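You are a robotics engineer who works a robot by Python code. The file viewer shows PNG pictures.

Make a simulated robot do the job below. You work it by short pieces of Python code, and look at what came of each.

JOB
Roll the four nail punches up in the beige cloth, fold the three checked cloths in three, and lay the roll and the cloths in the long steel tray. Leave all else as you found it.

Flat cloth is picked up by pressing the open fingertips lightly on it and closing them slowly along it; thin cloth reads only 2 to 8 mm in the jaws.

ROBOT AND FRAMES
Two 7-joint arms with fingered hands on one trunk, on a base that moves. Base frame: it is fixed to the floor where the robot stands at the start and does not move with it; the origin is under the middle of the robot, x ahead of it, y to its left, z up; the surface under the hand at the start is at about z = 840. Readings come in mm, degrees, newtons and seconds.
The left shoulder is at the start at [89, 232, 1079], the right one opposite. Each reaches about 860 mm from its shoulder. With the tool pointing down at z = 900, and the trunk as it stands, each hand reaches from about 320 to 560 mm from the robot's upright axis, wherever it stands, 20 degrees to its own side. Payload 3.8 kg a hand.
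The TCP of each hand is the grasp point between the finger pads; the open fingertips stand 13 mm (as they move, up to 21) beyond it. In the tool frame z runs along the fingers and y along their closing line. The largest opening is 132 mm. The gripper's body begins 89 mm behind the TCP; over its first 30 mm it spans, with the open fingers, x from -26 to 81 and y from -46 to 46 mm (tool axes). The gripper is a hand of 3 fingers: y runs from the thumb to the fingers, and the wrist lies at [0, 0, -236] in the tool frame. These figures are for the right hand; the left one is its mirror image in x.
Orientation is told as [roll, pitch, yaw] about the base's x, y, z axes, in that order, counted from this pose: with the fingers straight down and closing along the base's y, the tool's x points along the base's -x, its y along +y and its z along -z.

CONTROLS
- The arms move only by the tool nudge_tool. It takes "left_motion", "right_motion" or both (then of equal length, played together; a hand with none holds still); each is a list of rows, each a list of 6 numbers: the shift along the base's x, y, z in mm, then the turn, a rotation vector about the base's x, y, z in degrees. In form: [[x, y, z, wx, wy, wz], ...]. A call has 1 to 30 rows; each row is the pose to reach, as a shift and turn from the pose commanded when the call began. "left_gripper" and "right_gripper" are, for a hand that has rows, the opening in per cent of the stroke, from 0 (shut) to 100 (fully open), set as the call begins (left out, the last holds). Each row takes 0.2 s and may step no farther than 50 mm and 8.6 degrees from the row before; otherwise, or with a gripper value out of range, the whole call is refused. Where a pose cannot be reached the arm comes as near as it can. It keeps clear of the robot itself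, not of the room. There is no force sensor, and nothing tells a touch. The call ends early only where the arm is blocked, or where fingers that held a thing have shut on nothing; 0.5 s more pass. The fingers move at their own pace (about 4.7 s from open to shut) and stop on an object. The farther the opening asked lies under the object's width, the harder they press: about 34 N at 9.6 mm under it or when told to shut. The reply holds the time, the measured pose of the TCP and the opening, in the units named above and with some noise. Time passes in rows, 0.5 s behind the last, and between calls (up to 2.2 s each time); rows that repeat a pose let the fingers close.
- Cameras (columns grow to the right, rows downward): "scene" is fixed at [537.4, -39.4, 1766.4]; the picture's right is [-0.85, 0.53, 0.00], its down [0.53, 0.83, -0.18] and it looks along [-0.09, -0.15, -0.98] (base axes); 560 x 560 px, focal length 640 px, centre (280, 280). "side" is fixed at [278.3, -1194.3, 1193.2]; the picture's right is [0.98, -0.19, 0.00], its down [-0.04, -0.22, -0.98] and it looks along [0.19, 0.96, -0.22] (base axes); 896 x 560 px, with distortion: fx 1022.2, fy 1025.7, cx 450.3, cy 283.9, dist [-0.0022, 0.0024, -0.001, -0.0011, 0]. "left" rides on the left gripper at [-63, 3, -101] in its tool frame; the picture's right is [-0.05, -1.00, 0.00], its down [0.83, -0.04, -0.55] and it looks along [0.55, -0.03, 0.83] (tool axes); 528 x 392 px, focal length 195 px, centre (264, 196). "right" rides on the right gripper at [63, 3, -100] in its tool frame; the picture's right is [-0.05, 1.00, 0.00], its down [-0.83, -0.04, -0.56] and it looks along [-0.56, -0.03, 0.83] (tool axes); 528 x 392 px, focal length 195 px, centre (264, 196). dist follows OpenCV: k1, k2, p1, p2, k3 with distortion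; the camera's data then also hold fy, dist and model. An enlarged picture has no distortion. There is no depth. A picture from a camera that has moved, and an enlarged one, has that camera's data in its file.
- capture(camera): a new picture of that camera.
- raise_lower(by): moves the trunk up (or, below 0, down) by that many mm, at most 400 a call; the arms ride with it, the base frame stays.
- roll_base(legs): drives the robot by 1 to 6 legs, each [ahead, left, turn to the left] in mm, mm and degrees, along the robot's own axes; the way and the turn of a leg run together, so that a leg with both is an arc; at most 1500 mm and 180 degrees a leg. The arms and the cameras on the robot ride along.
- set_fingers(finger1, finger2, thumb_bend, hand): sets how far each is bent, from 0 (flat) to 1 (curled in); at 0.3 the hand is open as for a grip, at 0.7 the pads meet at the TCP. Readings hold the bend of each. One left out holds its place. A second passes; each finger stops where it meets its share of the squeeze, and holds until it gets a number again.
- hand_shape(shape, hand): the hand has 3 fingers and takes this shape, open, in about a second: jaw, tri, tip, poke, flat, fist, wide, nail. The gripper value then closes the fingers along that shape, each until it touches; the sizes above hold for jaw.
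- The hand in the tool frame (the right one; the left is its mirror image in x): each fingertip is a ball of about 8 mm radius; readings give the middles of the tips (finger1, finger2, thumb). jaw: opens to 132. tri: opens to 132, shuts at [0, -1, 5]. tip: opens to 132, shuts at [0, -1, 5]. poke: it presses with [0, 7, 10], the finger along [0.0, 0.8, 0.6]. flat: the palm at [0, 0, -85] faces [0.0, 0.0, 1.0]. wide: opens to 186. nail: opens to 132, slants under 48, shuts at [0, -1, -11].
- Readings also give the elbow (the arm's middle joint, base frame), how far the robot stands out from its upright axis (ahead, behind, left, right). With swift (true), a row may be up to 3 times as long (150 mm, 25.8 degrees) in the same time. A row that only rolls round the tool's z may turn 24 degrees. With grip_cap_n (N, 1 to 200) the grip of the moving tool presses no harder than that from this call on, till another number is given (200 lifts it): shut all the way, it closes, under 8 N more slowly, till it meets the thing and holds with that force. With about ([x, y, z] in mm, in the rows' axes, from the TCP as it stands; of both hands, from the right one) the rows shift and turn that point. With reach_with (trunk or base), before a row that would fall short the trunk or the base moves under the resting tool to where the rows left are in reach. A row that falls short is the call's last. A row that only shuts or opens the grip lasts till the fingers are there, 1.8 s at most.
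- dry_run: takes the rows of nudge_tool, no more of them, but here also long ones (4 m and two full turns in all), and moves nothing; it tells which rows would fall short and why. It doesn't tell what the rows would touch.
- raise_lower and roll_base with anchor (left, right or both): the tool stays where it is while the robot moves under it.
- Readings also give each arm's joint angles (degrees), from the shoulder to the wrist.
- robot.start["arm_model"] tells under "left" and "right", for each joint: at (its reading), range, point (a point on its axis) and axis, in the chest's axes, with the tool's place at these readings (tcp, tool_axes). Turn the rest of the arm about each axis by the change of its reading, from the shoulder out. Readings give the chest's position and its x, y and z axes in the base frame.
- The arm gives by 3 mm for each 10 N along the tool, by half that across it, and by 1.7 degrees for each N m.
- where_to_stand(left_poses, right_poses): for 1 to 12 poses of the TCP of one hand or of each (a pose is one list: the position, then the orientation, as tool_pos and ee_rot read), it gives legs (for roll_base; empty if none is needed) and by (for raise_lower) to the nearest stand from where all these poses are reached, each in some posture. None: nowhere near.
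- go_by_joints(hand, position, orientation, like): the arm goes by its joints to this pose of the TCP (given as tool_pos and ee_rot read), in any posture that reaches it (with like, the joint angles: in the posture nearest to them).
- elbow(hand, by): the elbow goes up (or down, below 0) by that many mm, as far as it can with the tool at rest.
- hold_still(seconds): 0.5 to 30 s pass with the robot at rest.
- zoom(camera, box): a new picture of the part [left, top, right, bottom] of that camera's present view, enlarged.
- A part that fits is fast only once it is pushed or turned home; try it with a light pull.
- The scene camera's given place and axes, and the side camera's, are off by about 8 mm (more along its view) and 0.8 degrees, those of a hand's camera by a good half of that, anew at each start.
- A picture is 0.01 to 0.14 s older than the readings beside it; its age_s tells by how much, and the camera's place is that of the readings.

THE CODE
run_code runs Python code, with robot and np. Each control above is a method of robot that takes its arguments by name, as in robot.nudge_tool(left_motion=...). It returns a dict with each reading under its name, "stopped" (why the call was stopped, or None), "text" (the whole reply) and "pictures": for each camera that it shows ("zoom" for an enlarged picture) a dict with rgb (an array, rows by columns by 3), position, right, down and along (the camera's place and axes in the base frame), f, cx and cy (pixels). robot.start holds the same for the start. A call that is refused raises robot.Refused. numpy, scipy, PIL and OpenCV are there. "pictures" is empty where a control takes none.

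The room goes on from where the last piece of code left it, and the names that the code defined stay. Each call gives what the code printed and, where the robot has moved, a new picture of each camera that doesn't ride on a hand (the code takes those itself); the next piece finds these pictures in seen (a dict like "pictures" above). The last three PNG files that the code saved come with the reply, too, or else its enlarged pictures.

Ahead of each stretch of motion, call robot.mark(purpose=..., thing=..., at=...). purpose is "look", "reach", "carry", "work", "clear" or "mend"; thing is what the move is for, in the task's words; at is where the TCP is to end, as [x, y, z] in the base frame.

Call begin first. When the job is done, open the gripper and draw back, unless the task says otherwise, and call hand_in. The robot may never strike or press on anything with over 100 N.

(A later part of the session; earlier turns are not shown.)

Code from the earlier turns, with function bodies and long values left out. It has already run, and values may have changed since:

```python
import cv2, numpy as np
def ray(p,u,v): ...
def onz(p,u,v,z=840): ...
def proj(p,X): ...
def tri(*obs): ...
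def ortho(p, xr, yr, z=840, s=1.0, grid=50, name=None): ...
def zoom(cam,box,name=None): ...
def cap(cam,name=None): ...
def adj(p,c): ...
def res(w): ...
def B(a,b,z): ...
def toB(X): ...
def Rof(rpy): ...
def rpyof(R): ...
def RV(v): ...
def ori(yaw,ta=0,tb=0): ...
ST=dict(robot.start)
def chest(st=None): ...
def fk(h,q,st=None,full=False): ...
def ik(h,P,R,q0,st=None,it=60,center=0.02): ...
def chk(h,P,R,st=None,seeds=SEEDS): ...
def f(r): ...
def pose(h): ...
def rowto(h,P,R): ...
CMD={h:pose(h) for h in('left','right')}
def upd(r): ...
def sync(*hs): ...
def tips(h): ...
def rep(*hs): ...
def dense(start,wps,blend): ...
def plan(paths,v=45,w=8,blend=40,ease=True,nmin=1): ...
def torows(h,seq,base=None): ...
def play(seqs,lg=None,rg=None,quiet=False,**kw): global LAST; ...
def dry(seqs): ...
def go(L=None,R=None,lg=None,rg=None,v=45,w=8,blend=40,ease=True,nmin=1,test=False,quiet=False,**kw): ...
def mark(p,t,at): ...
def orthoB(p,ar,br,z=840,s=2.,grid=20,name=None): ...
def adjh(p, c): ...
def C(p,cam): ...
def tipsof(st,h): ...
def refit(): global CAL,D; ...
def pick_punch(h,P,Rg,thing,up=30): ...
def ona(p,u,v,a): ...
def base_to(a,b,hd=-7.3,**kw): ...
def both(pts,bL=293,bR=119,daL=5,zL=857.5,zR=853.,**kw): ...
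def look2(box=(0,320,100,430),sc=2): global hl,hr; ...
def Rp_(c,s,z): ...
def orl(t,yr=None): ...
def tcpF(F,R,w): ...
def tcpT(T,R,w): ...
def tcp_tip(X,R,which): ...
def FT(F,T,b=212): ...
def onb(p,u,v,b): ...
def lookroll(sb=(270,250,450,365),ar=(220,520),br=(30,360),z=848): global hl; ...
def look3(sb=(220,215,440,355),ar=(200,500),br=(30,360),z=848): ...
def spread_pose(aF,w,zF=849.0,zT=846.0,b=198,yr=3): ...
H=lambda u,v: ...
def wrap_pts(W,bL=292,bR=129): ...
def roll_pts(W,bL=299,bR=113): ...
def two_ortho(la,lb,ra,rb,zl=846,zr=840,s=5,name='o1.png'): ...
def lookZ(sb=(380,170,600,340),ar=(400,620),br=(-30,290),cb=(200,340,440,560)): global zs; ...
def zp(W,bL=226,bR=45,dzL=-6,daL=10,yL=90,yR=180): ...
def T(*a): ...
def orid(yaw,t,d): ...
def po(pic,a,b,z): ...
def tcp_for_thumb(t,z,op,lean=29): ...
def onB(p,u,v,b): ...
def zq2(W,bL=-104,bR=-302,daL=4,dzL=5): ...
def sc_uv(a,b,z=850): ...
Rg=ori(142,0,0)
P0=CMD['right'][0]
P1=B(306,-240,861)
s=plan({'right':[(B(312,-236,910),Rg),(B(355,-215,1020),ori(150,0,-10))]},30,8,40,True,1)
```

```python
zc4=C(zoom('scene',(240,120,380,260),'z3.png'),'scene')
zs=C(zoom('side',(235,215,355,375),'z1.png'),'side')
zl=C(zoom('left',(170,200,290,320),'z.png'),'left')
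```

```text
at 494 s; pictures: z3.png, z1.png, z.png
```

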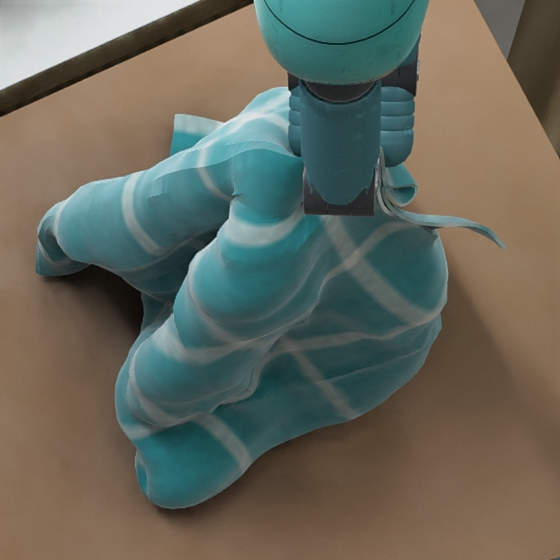

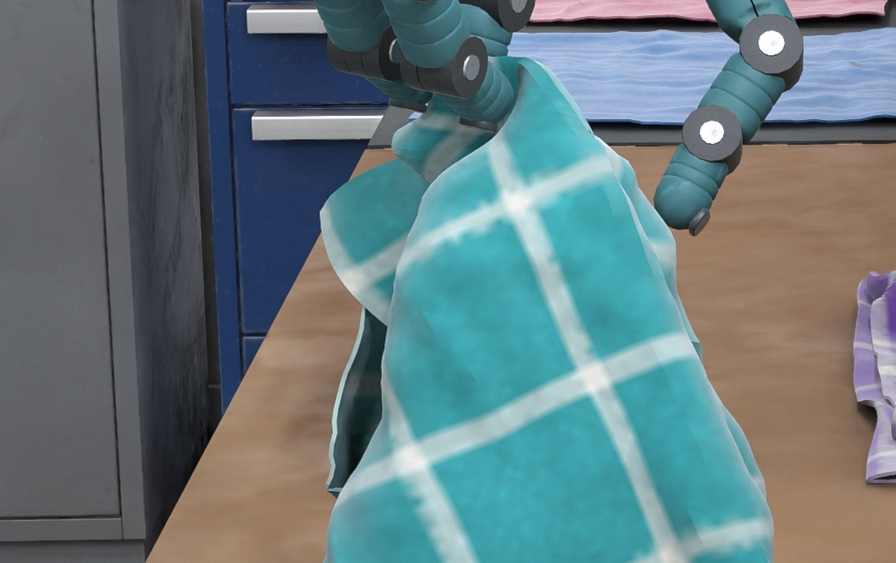

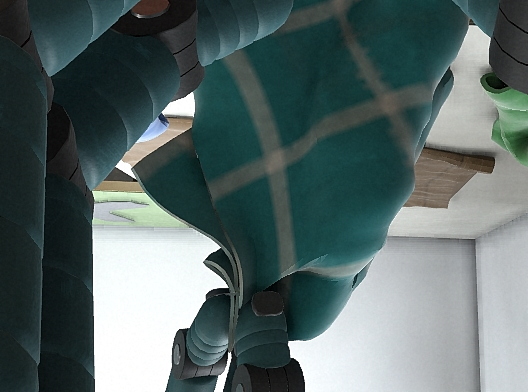

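```python
X,r=tri((zc4,504,247),(zs,322,210),(zl,132,170));print('T2',toB(X),r);T2=X
X,r=tri((zs,355,275),(zl,185,135));print('cross',toB(X),r,proj(zc4,X))
X,r=tri((zs,400,160),(zl,222,240));print('long',toB(X),r,proj(zc4,X))
print('T1',toB(onz(zc4,175,115,842)),toB(onz(zc4,222,122,842)),toB(onz(zc4,171,155,842)))
pR,RR=pose('right');r1=RR.T@(T2-pR)
PR=B(380,-205,1025);Rn=ori(155,16,-10);T2p=PR+Rn@r1;print(toB(T2p))
for yl,ta,tb in((0,-65,15),(-15,-62,22)):
    RL=ori(yl,ta,tb);PL=T2p-RL[:,2]*45
    s=go(R=[(PR,Rn)],L=[(B(330,-100,1000),ori(45,-30,25)),(PL,RL),(T2p+RL[:,2]*20,RL)],test=True)
```

```text
T2 [ 315.6 -175.8  978.3] [0.4, 0.7, 0.7]
cross [ 326.1 -193.8  963.3] [1.0, 1.0] [445.  227.9]
long [ 341.  -210.9  997.9] [1.4, 1.4] [390.4 163.9]
T1 [ 366.9 -313.1  842. ] [ 352.  -302.6  842. ] [ 375.4 -299.2  842. ]
[ 328.4 -170.2  994.6]
19 rows every row is in reach
20 rows every row is in reach
at 494 s; pictures: scene, side
```

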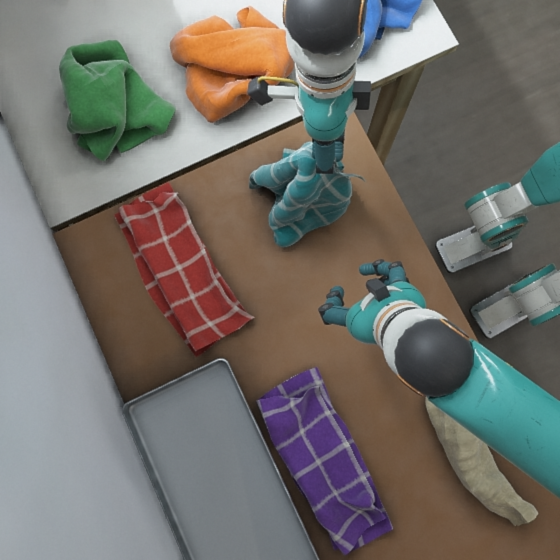

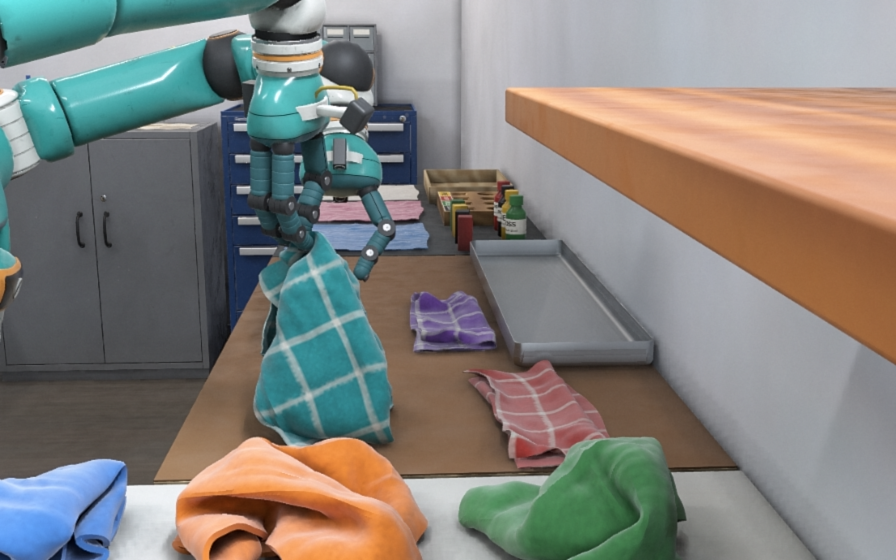

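```python
PR=B(370,-220,1025);Rn=ori(150,10,-25);T2p=PR+Rn@r1;print(toB(T2p))
RL=orid(-57,64,123);PL=T2p-RL[:,2]*35
s=go(R=[(PR,Rn)],L=[(B(335,-95,995),orid(15,47,110)),(PL,RL)],test=True)
mark('reach','teal checked cloth',T2p)
if 'short' not in dry(s):
    play(s,lg=28)
    zl=C(zoom('left',(144,60,384,260),'z.png'),'left')
    zc4=C(zoom('scene',(290,120,410,240),'z3.png'),'scene')
    zs=C(zoom('side',(235,180,385,340),'z1.png'),'side')
```

```text
[ 325.6 -172.5 1001. ]
22 rows every row is in reach
left t 498.3 tcp [ 307.6 -146.2 1017.2] err [-0.9 -0.1  0.9] [ 0.2 -0.1 -0.3] open 29.4 q [130, 58, -86, 132, -142, 43, -10] 
   tips [[330.6, -142.8, 1026.4], [325.3, -133.7, 1004.2], [290.1, -161.7, 1014.3]] tipz [4.6 4.9 4.5]
right t 498.3 tcp [ 369.8 -219.8 1025.7] err [-0.2  0.2  0.7] [-0.3 -0.1 -0.2] open 0.0 q [129, 75, -84, 84, -47, 90, -20] 
   tips [[376.2, -225.9, 1014.6], [356.8, -216.1, 1025.0], [372.2, -213.0, 1023.4]] tipz [6.3 4.3 4.5]
at 498 s; pictures: scene, side, z.png, z3.png, z1.png
```

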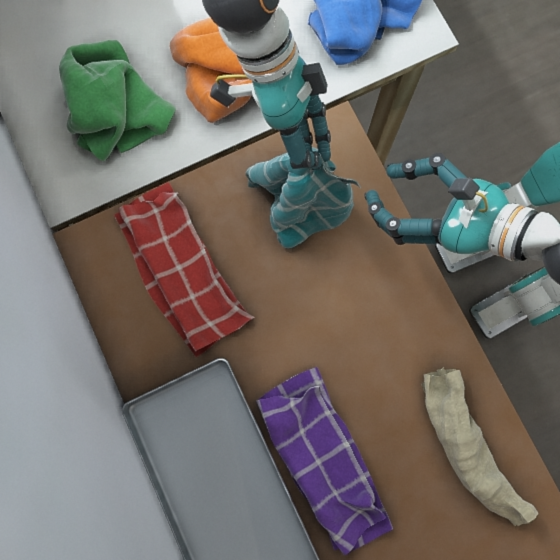

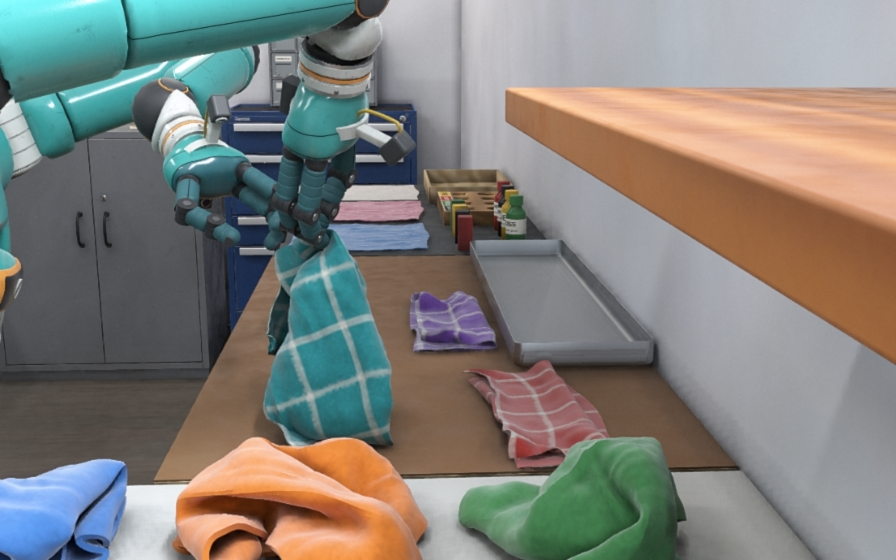

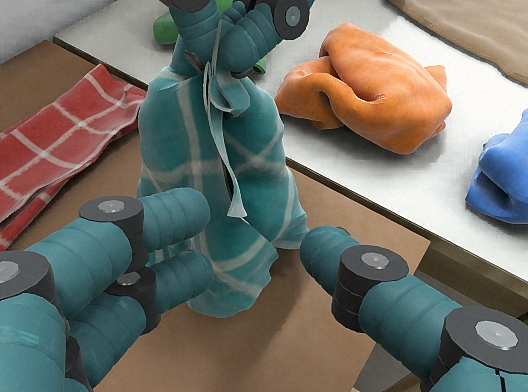

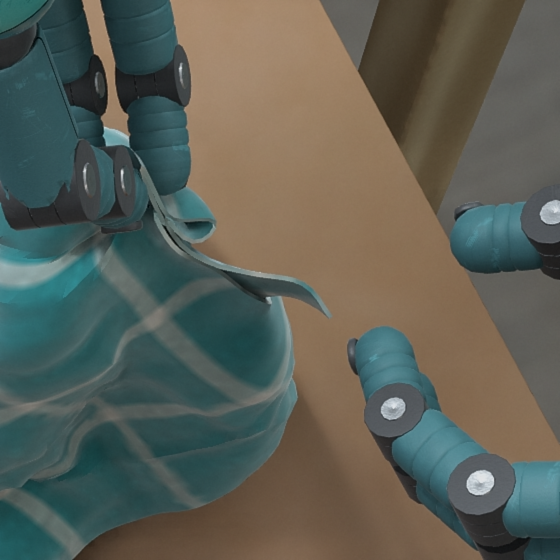

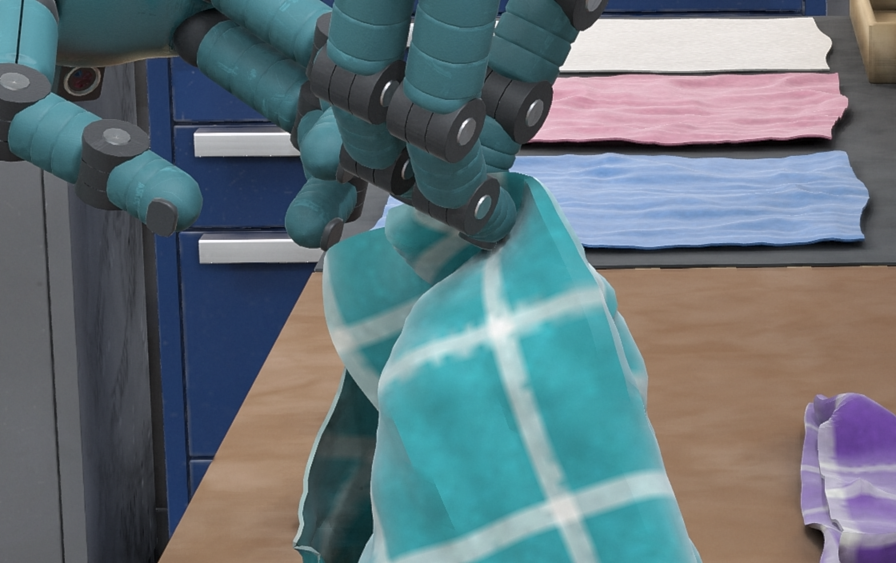

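```python
X,r=tri((zc4,330,317),(zs,325,253),(zl,228,215));print('T2',toB(X),r);T2=X
X,r=tri((zs,338,340),(zl,245,214));print('cross',toB(X),r,proj(zc4,X))
X,r=tri((zs,385,228),(zl,213,140));print('long',toB(X),r,proj(zc4,X))
X,r=tri((zs,345,372),(zc4,268,300));print('wall',toB(X),r,proj(zl,X))
X,r=tri((zs,296,545),(zc4,268,300));print('wall2',toB(X),r,proj(zl,X))
```

```text
T2 [ 331.3 -165.4  998.6] [0.5, 1.6, 1.8]
cross [ 335.7 -182.4  977.8] [1.5, 1.5] [279.4 297.3]
long [ 350.8 -184.  1010.2] [3.2, 3.2] [238.8 275.4]
wall [ 336.4 -185.4  969. ] [0.2, 0.2] [249.9 222.1]
wall2 [ 324.1 -197.7  923.7] [1.3, 1.3] [277.8 264.4]
at 498 s; pictures: none, as the robot has not moved
```

```python
PL=B(339,-178,997);mark('reach','teal checked cloth',PL)
go(L=[(PL,RL)],v=20)
play({'left':[(PL,RL)]*2},lg=0,grip_cap_n=22)
zl=C(zoom('left',(184,110,344,240),'z.png'),'left')
zc4=C(zoom('scene',(305,135,385,215),'z3.png'),'scene')
```

```text
left t 499.6 tcp [ 338.5 -178.   997.6] err [-0.5 -0.   0.6] [ 0.2  0.  -0.2] open 29.4 q [128, 51, -87, 123, -144, 41, -12] 
   tips [[361.5, -174.6, 1006.7], [356.1, -165.5, 984.5], [321.0, -193.6, 994.8]] tipz [4.6 4.9 4.5]
left t 501.3 tcp [ 338.1 -177.9  997.9] err [-0.9  0.1  0.9] [ 0.2  0.1 -0.3] open 0.0 q [128, 51, -87, 123, -144, 41, -11] 
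   tips [[348.4, -184.2, 1006.3], [340.2, -176.2, 984.4], [336.1, -185.2, 995.4]] tipz [6.  5.7 5.6]
at 502 s; pictures: scene, side, z.png, z3.png
```

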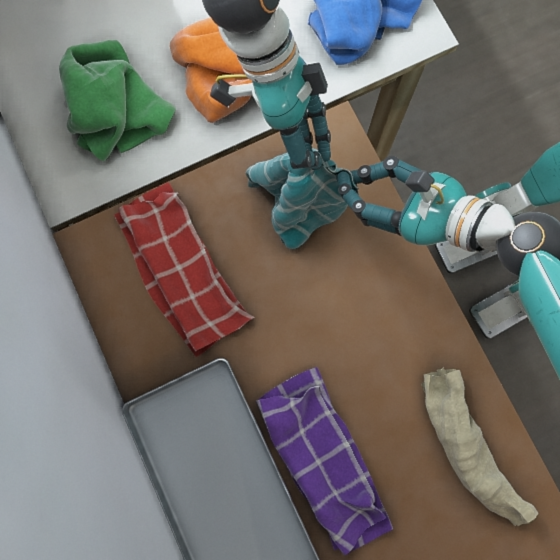

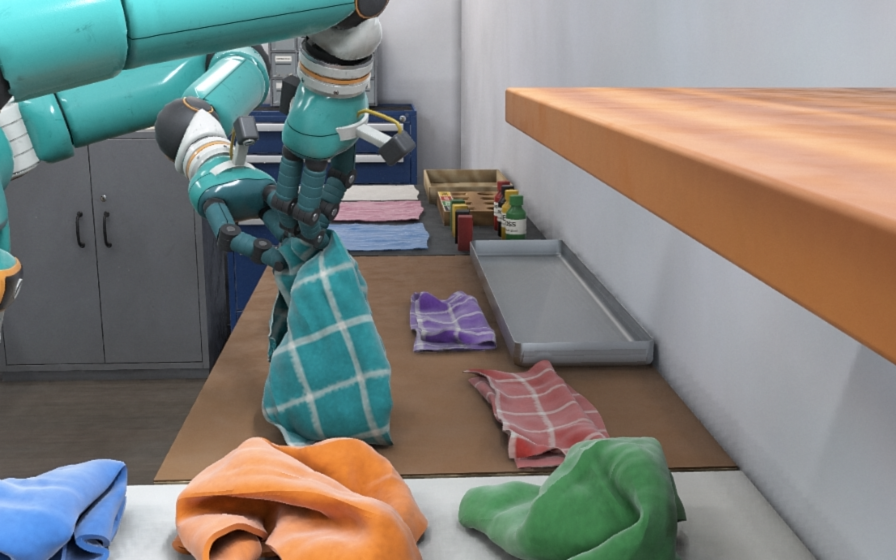

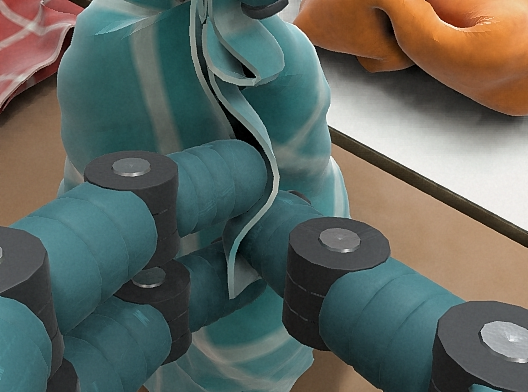

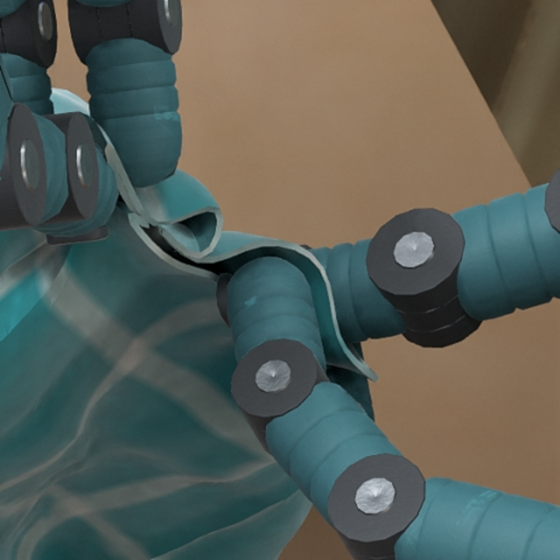

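```python
mark('work','teal checked cloth',B(420,-140,1185))
sR=plan({'right':[(B(372,-250,1060),ori(165,5,-28)),(B(345,-310,1040),ori(235,-20,-38))],'left':[(B(345,-150,1030),orid(-50,50,125)),(B(420,-140,1185),orid(-20,28,135))]},30,8,40,True,1)
for h in sR: sR[h]=[CMD[h]]*3+sR[h]
d=dry(sR);print(d,len(sR['left']))
if 'short' not in d:
    play(sR,rg=30)
    zr=C(zoom('right',(104,0,424,260),'z2.png'),'right')
    zs=C(zoom('side',(260,130,500,420),'z1.png'),'side')
    zc4=C(zoom('scene',(230,170,390,330),'z3.png'),'scene')
```

```text
every row is in reach 17
right t 506.3 tcp [ 344.4 -309.6 1040.7] err [-0.6  0.4  0.7] [ 0.1 -0.2 -0.2] open 31.5 q [111, 109, -69, 110, -46, 61, -120] 
   tips [[370.6, -312.1, 1042.9], [360.1, -326.9, 1027.4], [324.5, -294.0, 1039.6]] tipz [5.3 4.3 3.8]
left t 506.3 tcp [ 419.4 -140.3 1185.4] err [-0.6 -0.3  0.4] [ 0.  -0.1  0.1] open 0.0 q [156, 34, -87, 58, -62, 80, -49] 
   tips [[433.0, -141.8, 1184.3], [410.4, -140.3, 1175.9], [419.6, -143.1, 1183.8]] tipz [6.  5.3 2.4]
at 507 s; pictures: scene, side, z2.png, z1.png, z3.png
```

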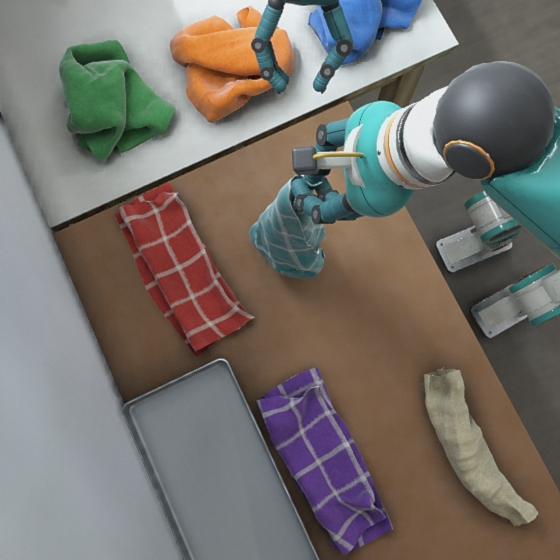

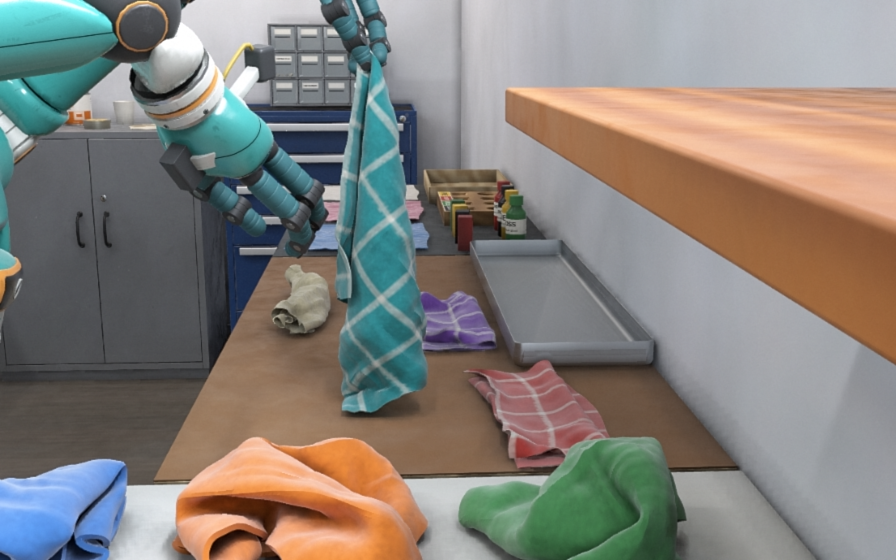

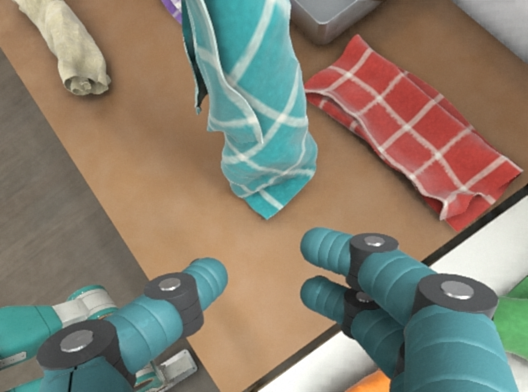

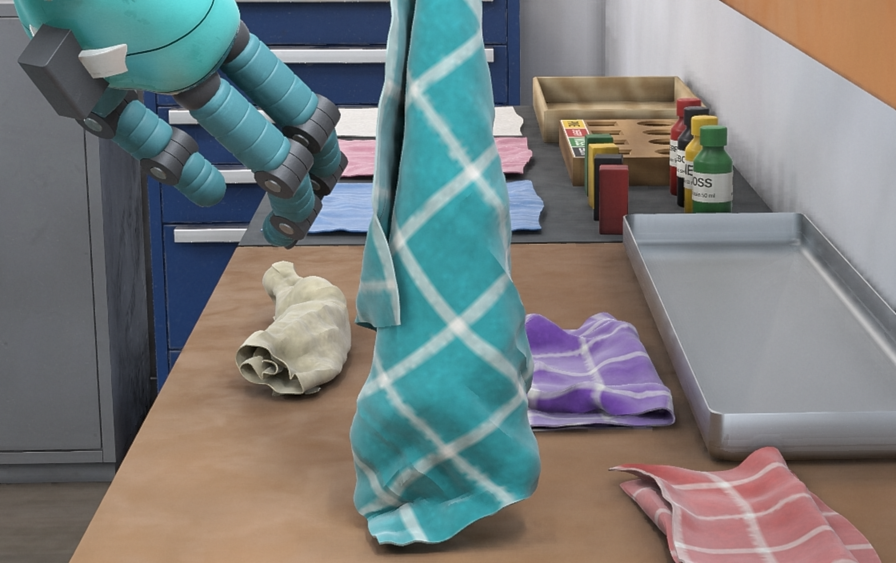

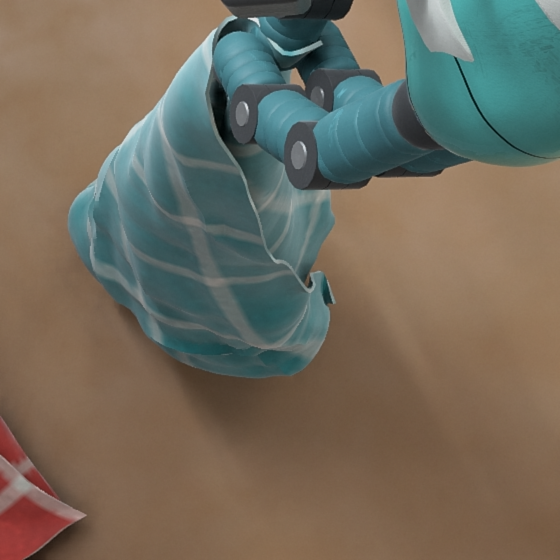

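```python
zr=C(zoom('right',(200,10,300,100),'z2.png'),'right')
zs=C(zoom('side',(305,215,405,315),'z1.png'),'side')
zl=C(zoom('left',(164,150,364,392),'z.png'),'left')
```

```text
at 509 s; pictures: z2.png, z1.png, z.png
```

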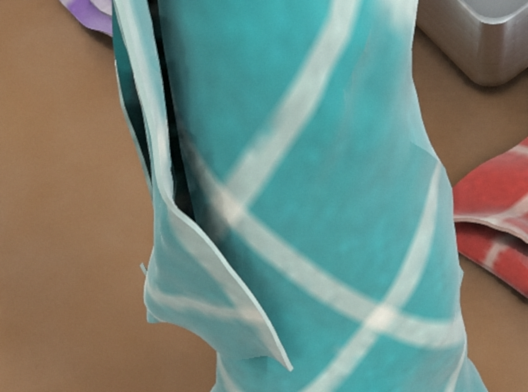

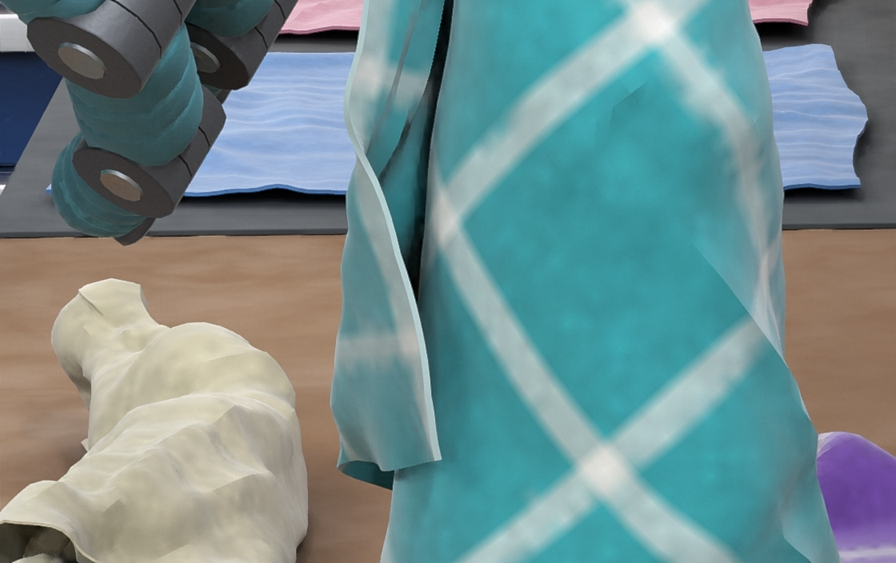

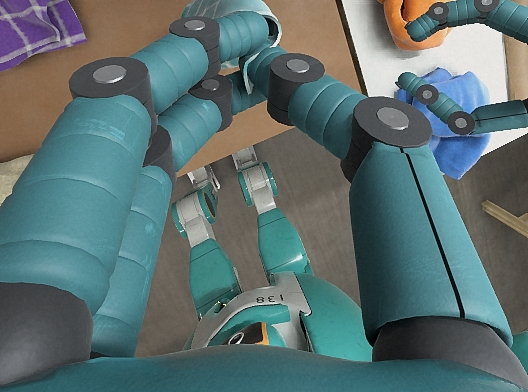

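```python
for nm,o in {'T1':[(zr,292,370),(zs,440,460)],'cross':[(zr,252,305),(zs,412,343)],'edge up':[(zr,172,207),(zs,362,165)],'long':[(zr,150,320),(zs,338,467)],'innerA':[(zr,230,212),(zs,443,218)],'innerB':[(zr,378,318),(zs,600,470)]}.items():
    X,r=tri(*o);print(nm,toB(X),r)
```

```text
T1 [ 403.1 -200.   960.1] [2.9, 2.9]
cross [ 399.4 -192.7  978.9] [2.0, 2.0]
edge up [ 391.1 -185.8 1008.1] [2.2, 2.2]
long [ 384.2 -152.3  947.7] [2.5, 2.5]
innerA [ 403.9 -185.9  998.5] [3.0, 3.0]
innerB [ 429.9 -201.4  958. ] [3.1, 3.1]
at 509 s; pictures: none, as the robot has not moved
```

```python
Rg=orid(112,60,292);PR=B(390.5,-185,974)
s=go(R=[(B(385,-290,1015),orid(170,45,270)),(PR-Rg[:,2]*50,Rg)],test=True)
mark('reach','teal checked cloth',PR)
if 'short' not in dry(s):
    play(s,rg=22)
    zr=C(zoom('right',(164,80,364,260),'z2.png'),'right')
    zs=C(zoom('side',(295,205,425,335),'z1.png'),'side')
    print(toB(ST['right_elbow']))
```

```text
20 rows every row is in reach
right t 513.1 tcp [ 406.5 -225.   999.2] err [-0.2  0.2  0.2] [-0.2  0.2  0.1] open 22.2 q [117, 69, -90, 60, -16, 94, -6] 
   tips [[389.7, -233.8, 986.0], [384.7, -222.1, 1006.8], [423.7, -214.5, 998.1]] tipz [5.1 5.6 3.3]
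[ 189.8 -465.7 1130. ]
at 513 s; pictures: scene, side, z2.png, z1.png
```

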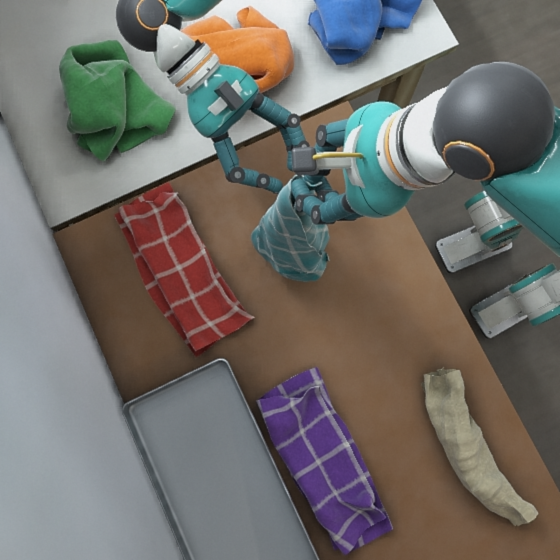

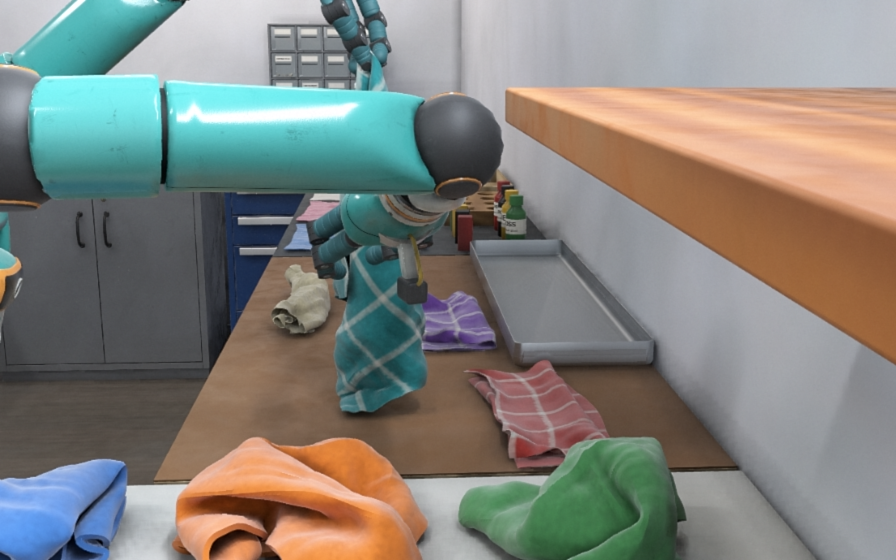

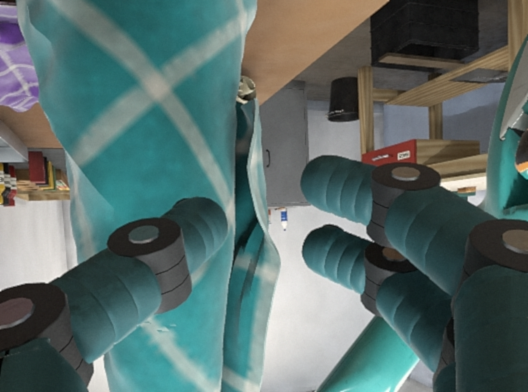

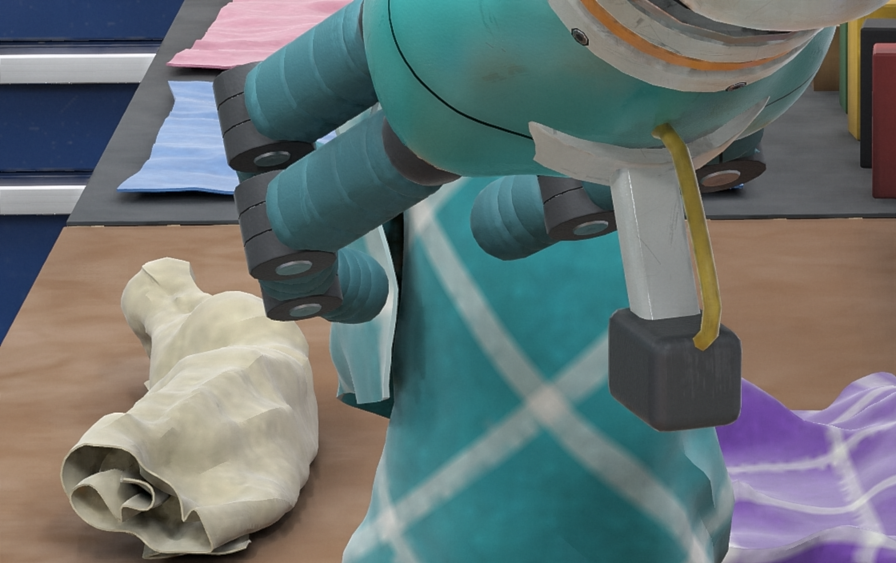

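```python
zr=C(zoom('right',(204,90,324,230),'z2.png'),'right')
zs=C(zoom('side',(315,240,385,315),'z1.png'),'side')
```

```text
at 513 s; pictures: z2.png, z1.png
```

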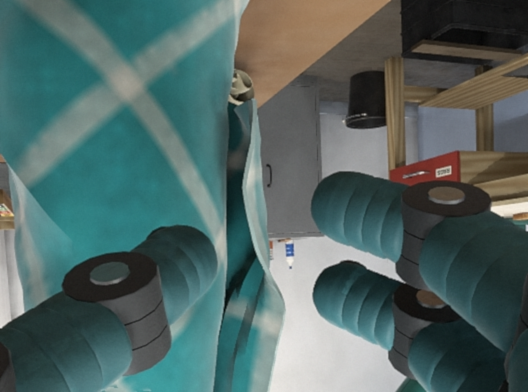

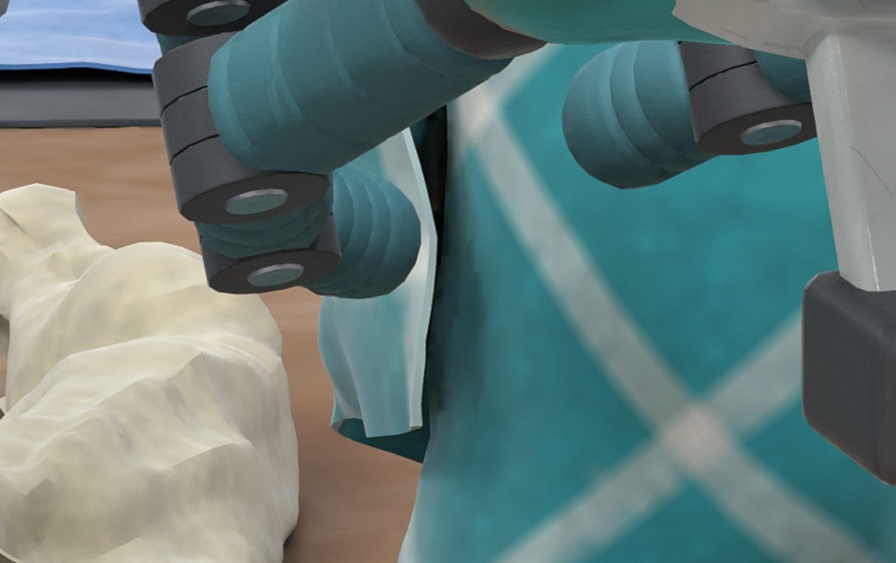

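```python
X,r=tri((zr,254,100),(zs,420,428));print(toB(X),r)
for b in(-205,-197,-190):print(onB(zs,420,428,b),onB(zr,254,100,b),onB(zs,432,270,b+5),onB(zr,247,180,b+5))
```

```text
[ 399.2 -202.1  959.6] [1.7, 1.7]
[ 399.1 -205.   962.1] [ 400.3 -205.   958.7] [ 400.8 -200.   981.3] [ 401.7 -200.   978. ]
[ 398.8 -197.   960.1] [ 397.3 -197.   956.4] [ 400.5 -192.   979.5] [ 398.9 -192.   976.9]
[ 398.6 -190.   958.4] [ 394.7 -190.   954.4] [ 400.3 -185.   977.9] [ 396.4 -185.   976. ]
at 513 s; pictures: none, as the robot has not moved
```

```python
PR=B(388.5,-181,971)
go(R=[(PR,Rg)],v=20)
zr=C(zoom('right',(184,110,344,260),'z2.png'),'right')
zs=C(zoom('side',(295,225,405,325),'z1.png'),'side')
zc4=C(zoom('scene',(270,170,370,270),'z3.png'),'scene')
```

```text
right t 514.5 tcp [ 387.7 -180.9  971. ] err [-0.8  0.1  0. ] [-0.  0. -0.] open 22.2 q [115, 70, -89, 72, -16, 83, -5] 
   tips [[371.0, -189.6, 957.7], [366.0, -178.0, 978.5], [405.0, -170.5, 969.9]] tipz [5.1 5.6 3.3]
at 515 s; pictures: scene, side, z2.png, z1.png, z3.png
```

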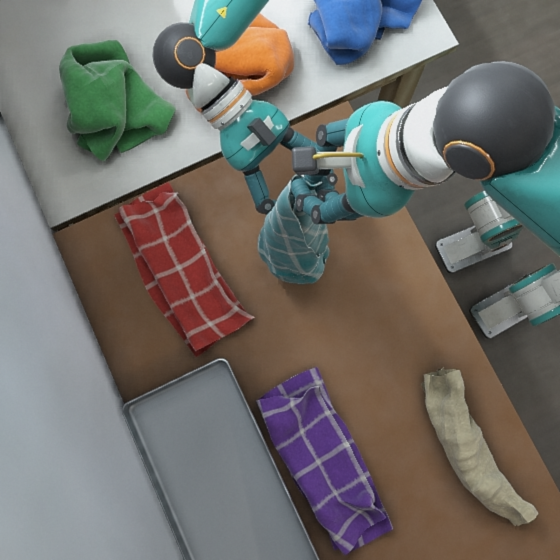

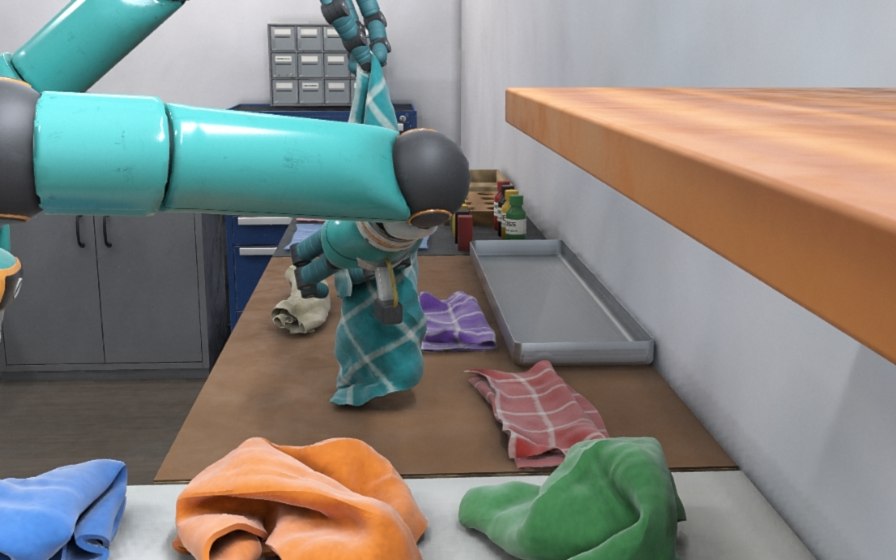

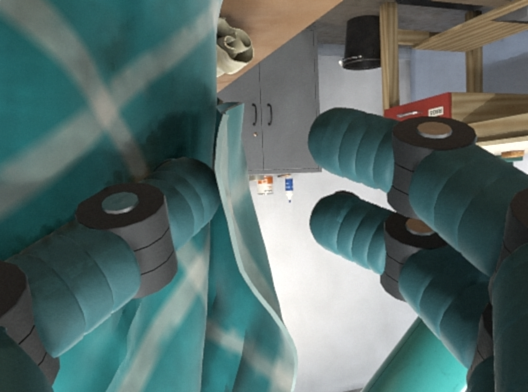

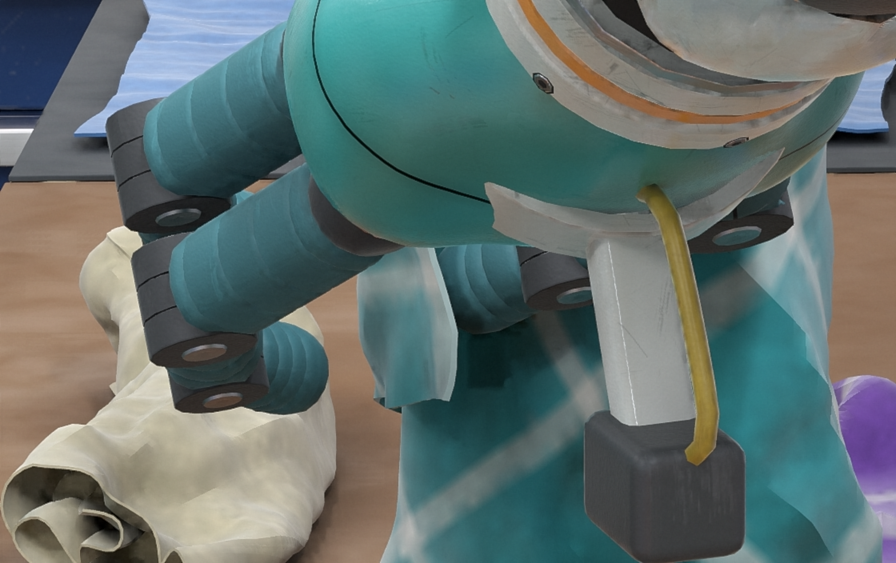

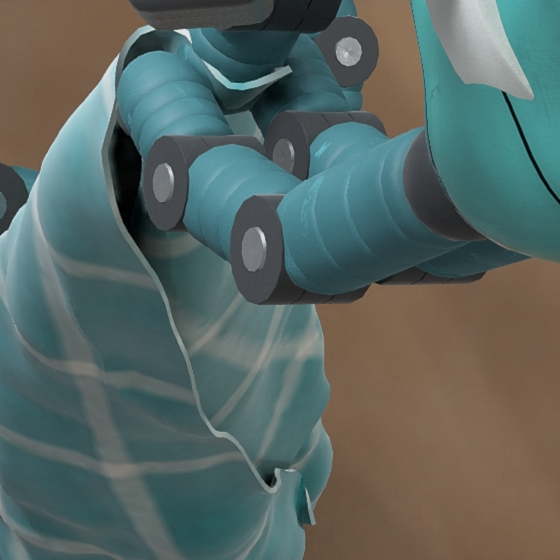

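```python
X,r=tri((zr,222,103),(zs,452,400));print(toB(X),r, toB(onz(zs,452,400,961.5)),toB(onz(zr,222,103,958)))
```

```text
[ 401.6 -189.   955.4] [3.8, 3.8] [ 403.1 -198.8  961.5] [ 412.1 -229.   958. ]
at 515 s; pictures: none, as the robot has not moved
```

```python
P2=B(396,-178,972)
play({'right':[(PR+(P2-PR)*k,Rg) for k in(.4,.7,1,1)]},rg=0,grip_cap_n=22)
zr=C(zoom('right',(184,110,344,260),'z2.png'),'right')
s=go(L=[(B(454,-50,1150),ori(90,-15,25))],R=[(B(420,-235,1050),orid(100,30,280)),(B(450,-250,1143),ori(90,-15,5))],w=7,test=True)
print(np.round([np.linalg.norm(a[0]-b[0]) for a,b in zip(s['left'],s['right'])]))
```

```text
right t 515.9 tcp [ 394.6 -178.   972.8] err [-1.4 -0.   0.8] [-0.  0. -0.] open 0.0 q [115, 69, -89, 70, -16, 84, -5] 
   tips [[388.0, -181.1, 959.2], [384.2, -170.5, 980.0], [399.1, -171.9, 970.3]] tipz [6.5 5.8 4.7]
18 rows every row is in reach
[213. 205. 196. 190. 185. 181. 178. 177. 176. 176. 177. 179. 181. 184. 189. 194. 198. 200.]
at 516 s; pictures: scene, side, z2.png
```

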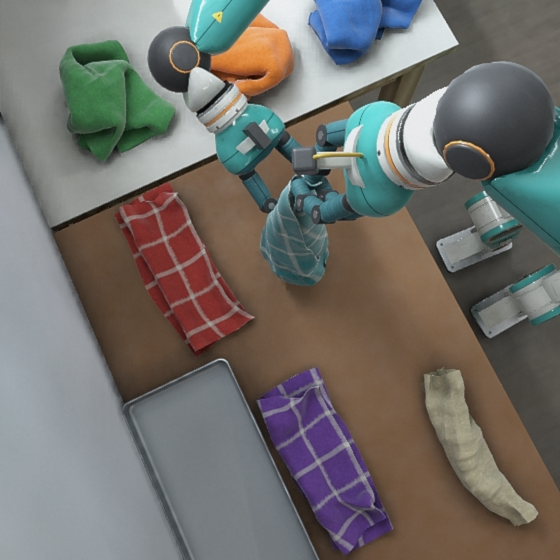

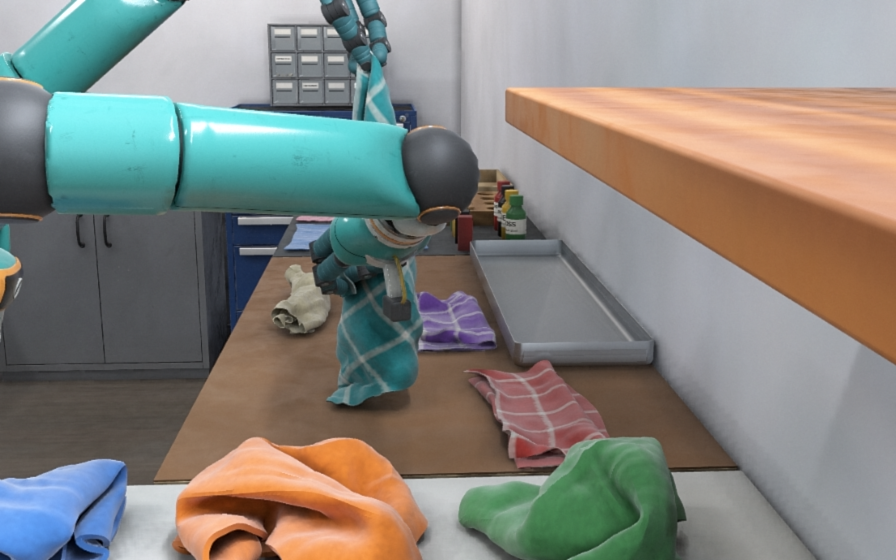

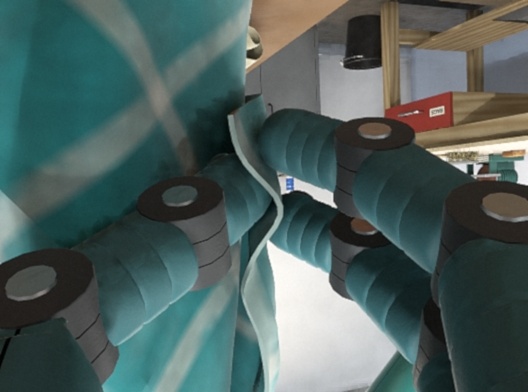

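```python
mark('work','teal checked cloth',B(470,-250,1143))
s=go(L=[(B(474,-36,1149),ori(90,-20,25))],R=[(B(425,-235,1050),orid(100,30,275)),(B(470,-250,1143),ori(90,-20,3))],w=7,test=True)
d=[np.linalg.norm(a[0]-b[0]) for a,b in zip(s['left'],s['right'])];print(np.round(d))
if 'short' not in dry(s) and max(d)<217:
    play(s)
    look2((0,392,0,528),1.5)
    zs=C(zoom('side',(330,60,600,450),'z1.png'),'side')
    zc4=C(zoom('scene',(130,100,370,380),'z3.png'),'scene')
```

```text
18 rows every row is in reach
[213. 205. 197. 192. 187. 185. 183. 182. 183. 184. 185. 188. 191. 196. 201. 207. 212. 214.]
left t 520.4 tcp [ 473.5  -36.9 1150. ] err [-0.5 -0.9  1. ] [-0.  -0.1  0. ] open 0.0 q [156, 50, -103, 68, -50, 67, 48] 
   tips [[472.9, -28.4, 1139.7], [475.3, -49.9, 1151.0], [475.4, -38.1, 1148.2]] tipz [5.  5.1 2.7]
right t 520.4 tcp [ 469.3 -249.6 1142.8] err [-0.7  0.4 -0.2] [ 0.1 -0.2  0.1] open 0.0 q [155, 63, -102, 73, -71, 90, 38] 
   tips [[466.0, -261.8, 1134.8], [468.7, -238.4, 1135.1], [472.9, -250.3, 1140.5]] tipz [6.9 6.5 3.4]
at 522 s; pictures: scene, side, h.png, z1.png, z3.png
```

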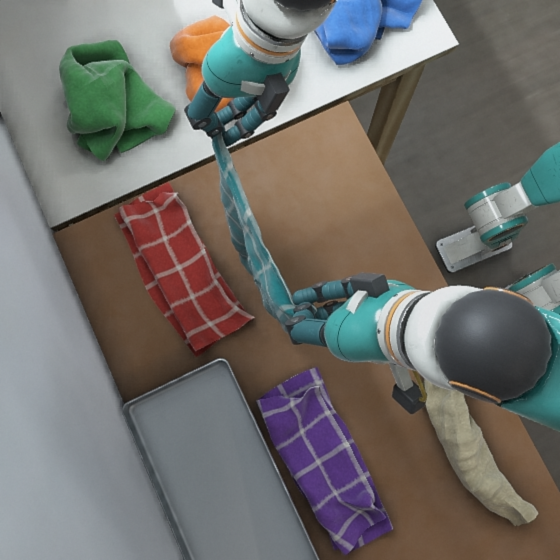

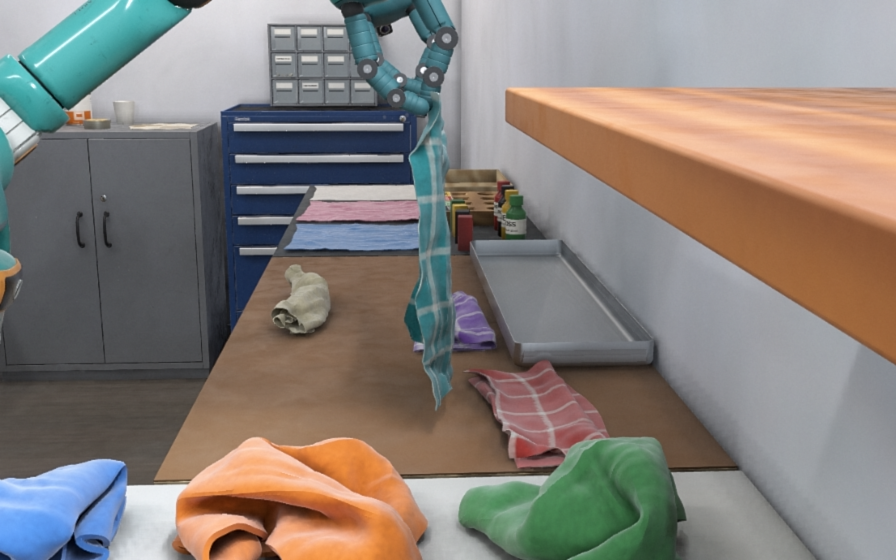

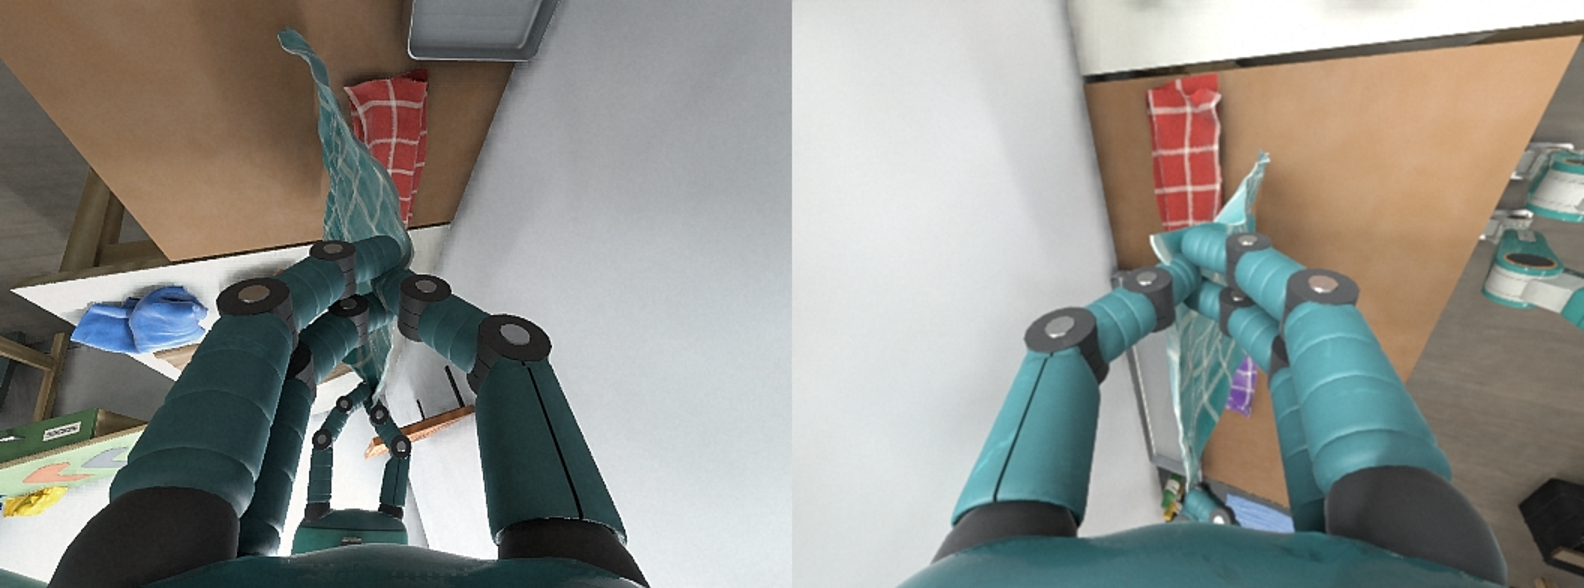

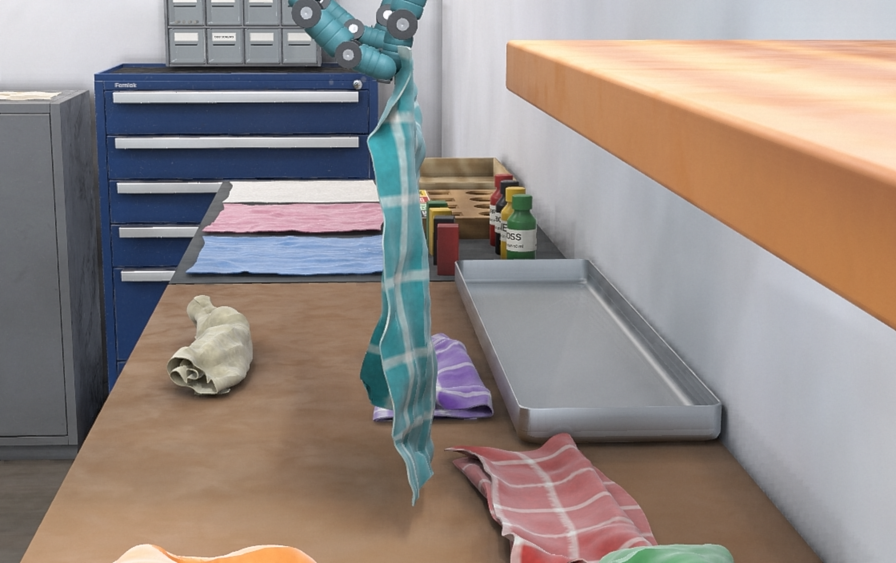

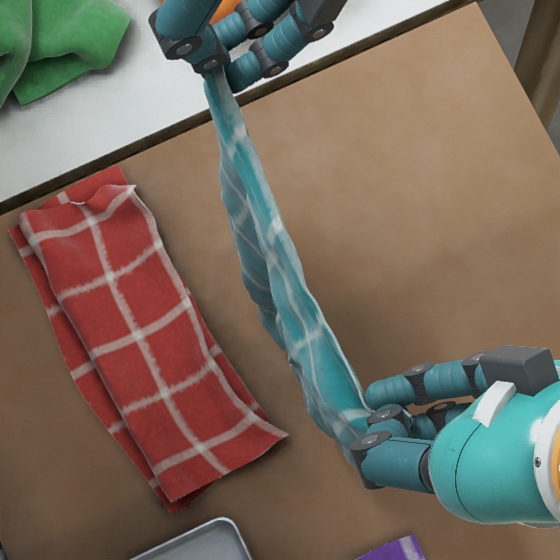

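```python
hl=C(cap('left'),'left');hr=C(cap('right'),'right')
X,r=tri((zs,413,505),(hr,(1262-792)/1.5,153/1.5));print('BR',toB(X),r)
for uv in((360,378),(372,410),(388,412)):
    X,r=tri((zs,*uv),(hl,281/1.5,36/1.5));print('BL',toB(X),r)
zs=C(zoom('side',(380,270,500,430),'z1.png'),'side')
zl=C(zoom('left',(160,0,280,120),'z.png'),'left')
```

```text
BR [ 482.5 -261.5  868.2] [3.3, 3.3]
BL [459.7 -42.3 893. ] [2.0, 2.0]
BL [464.9 -50.2 869.3] [1.8, 1.8]
BL [471.1 -51.1 867.4] [7.9, 7.9]
at 524 s; pictures: z1.png, z.png
```

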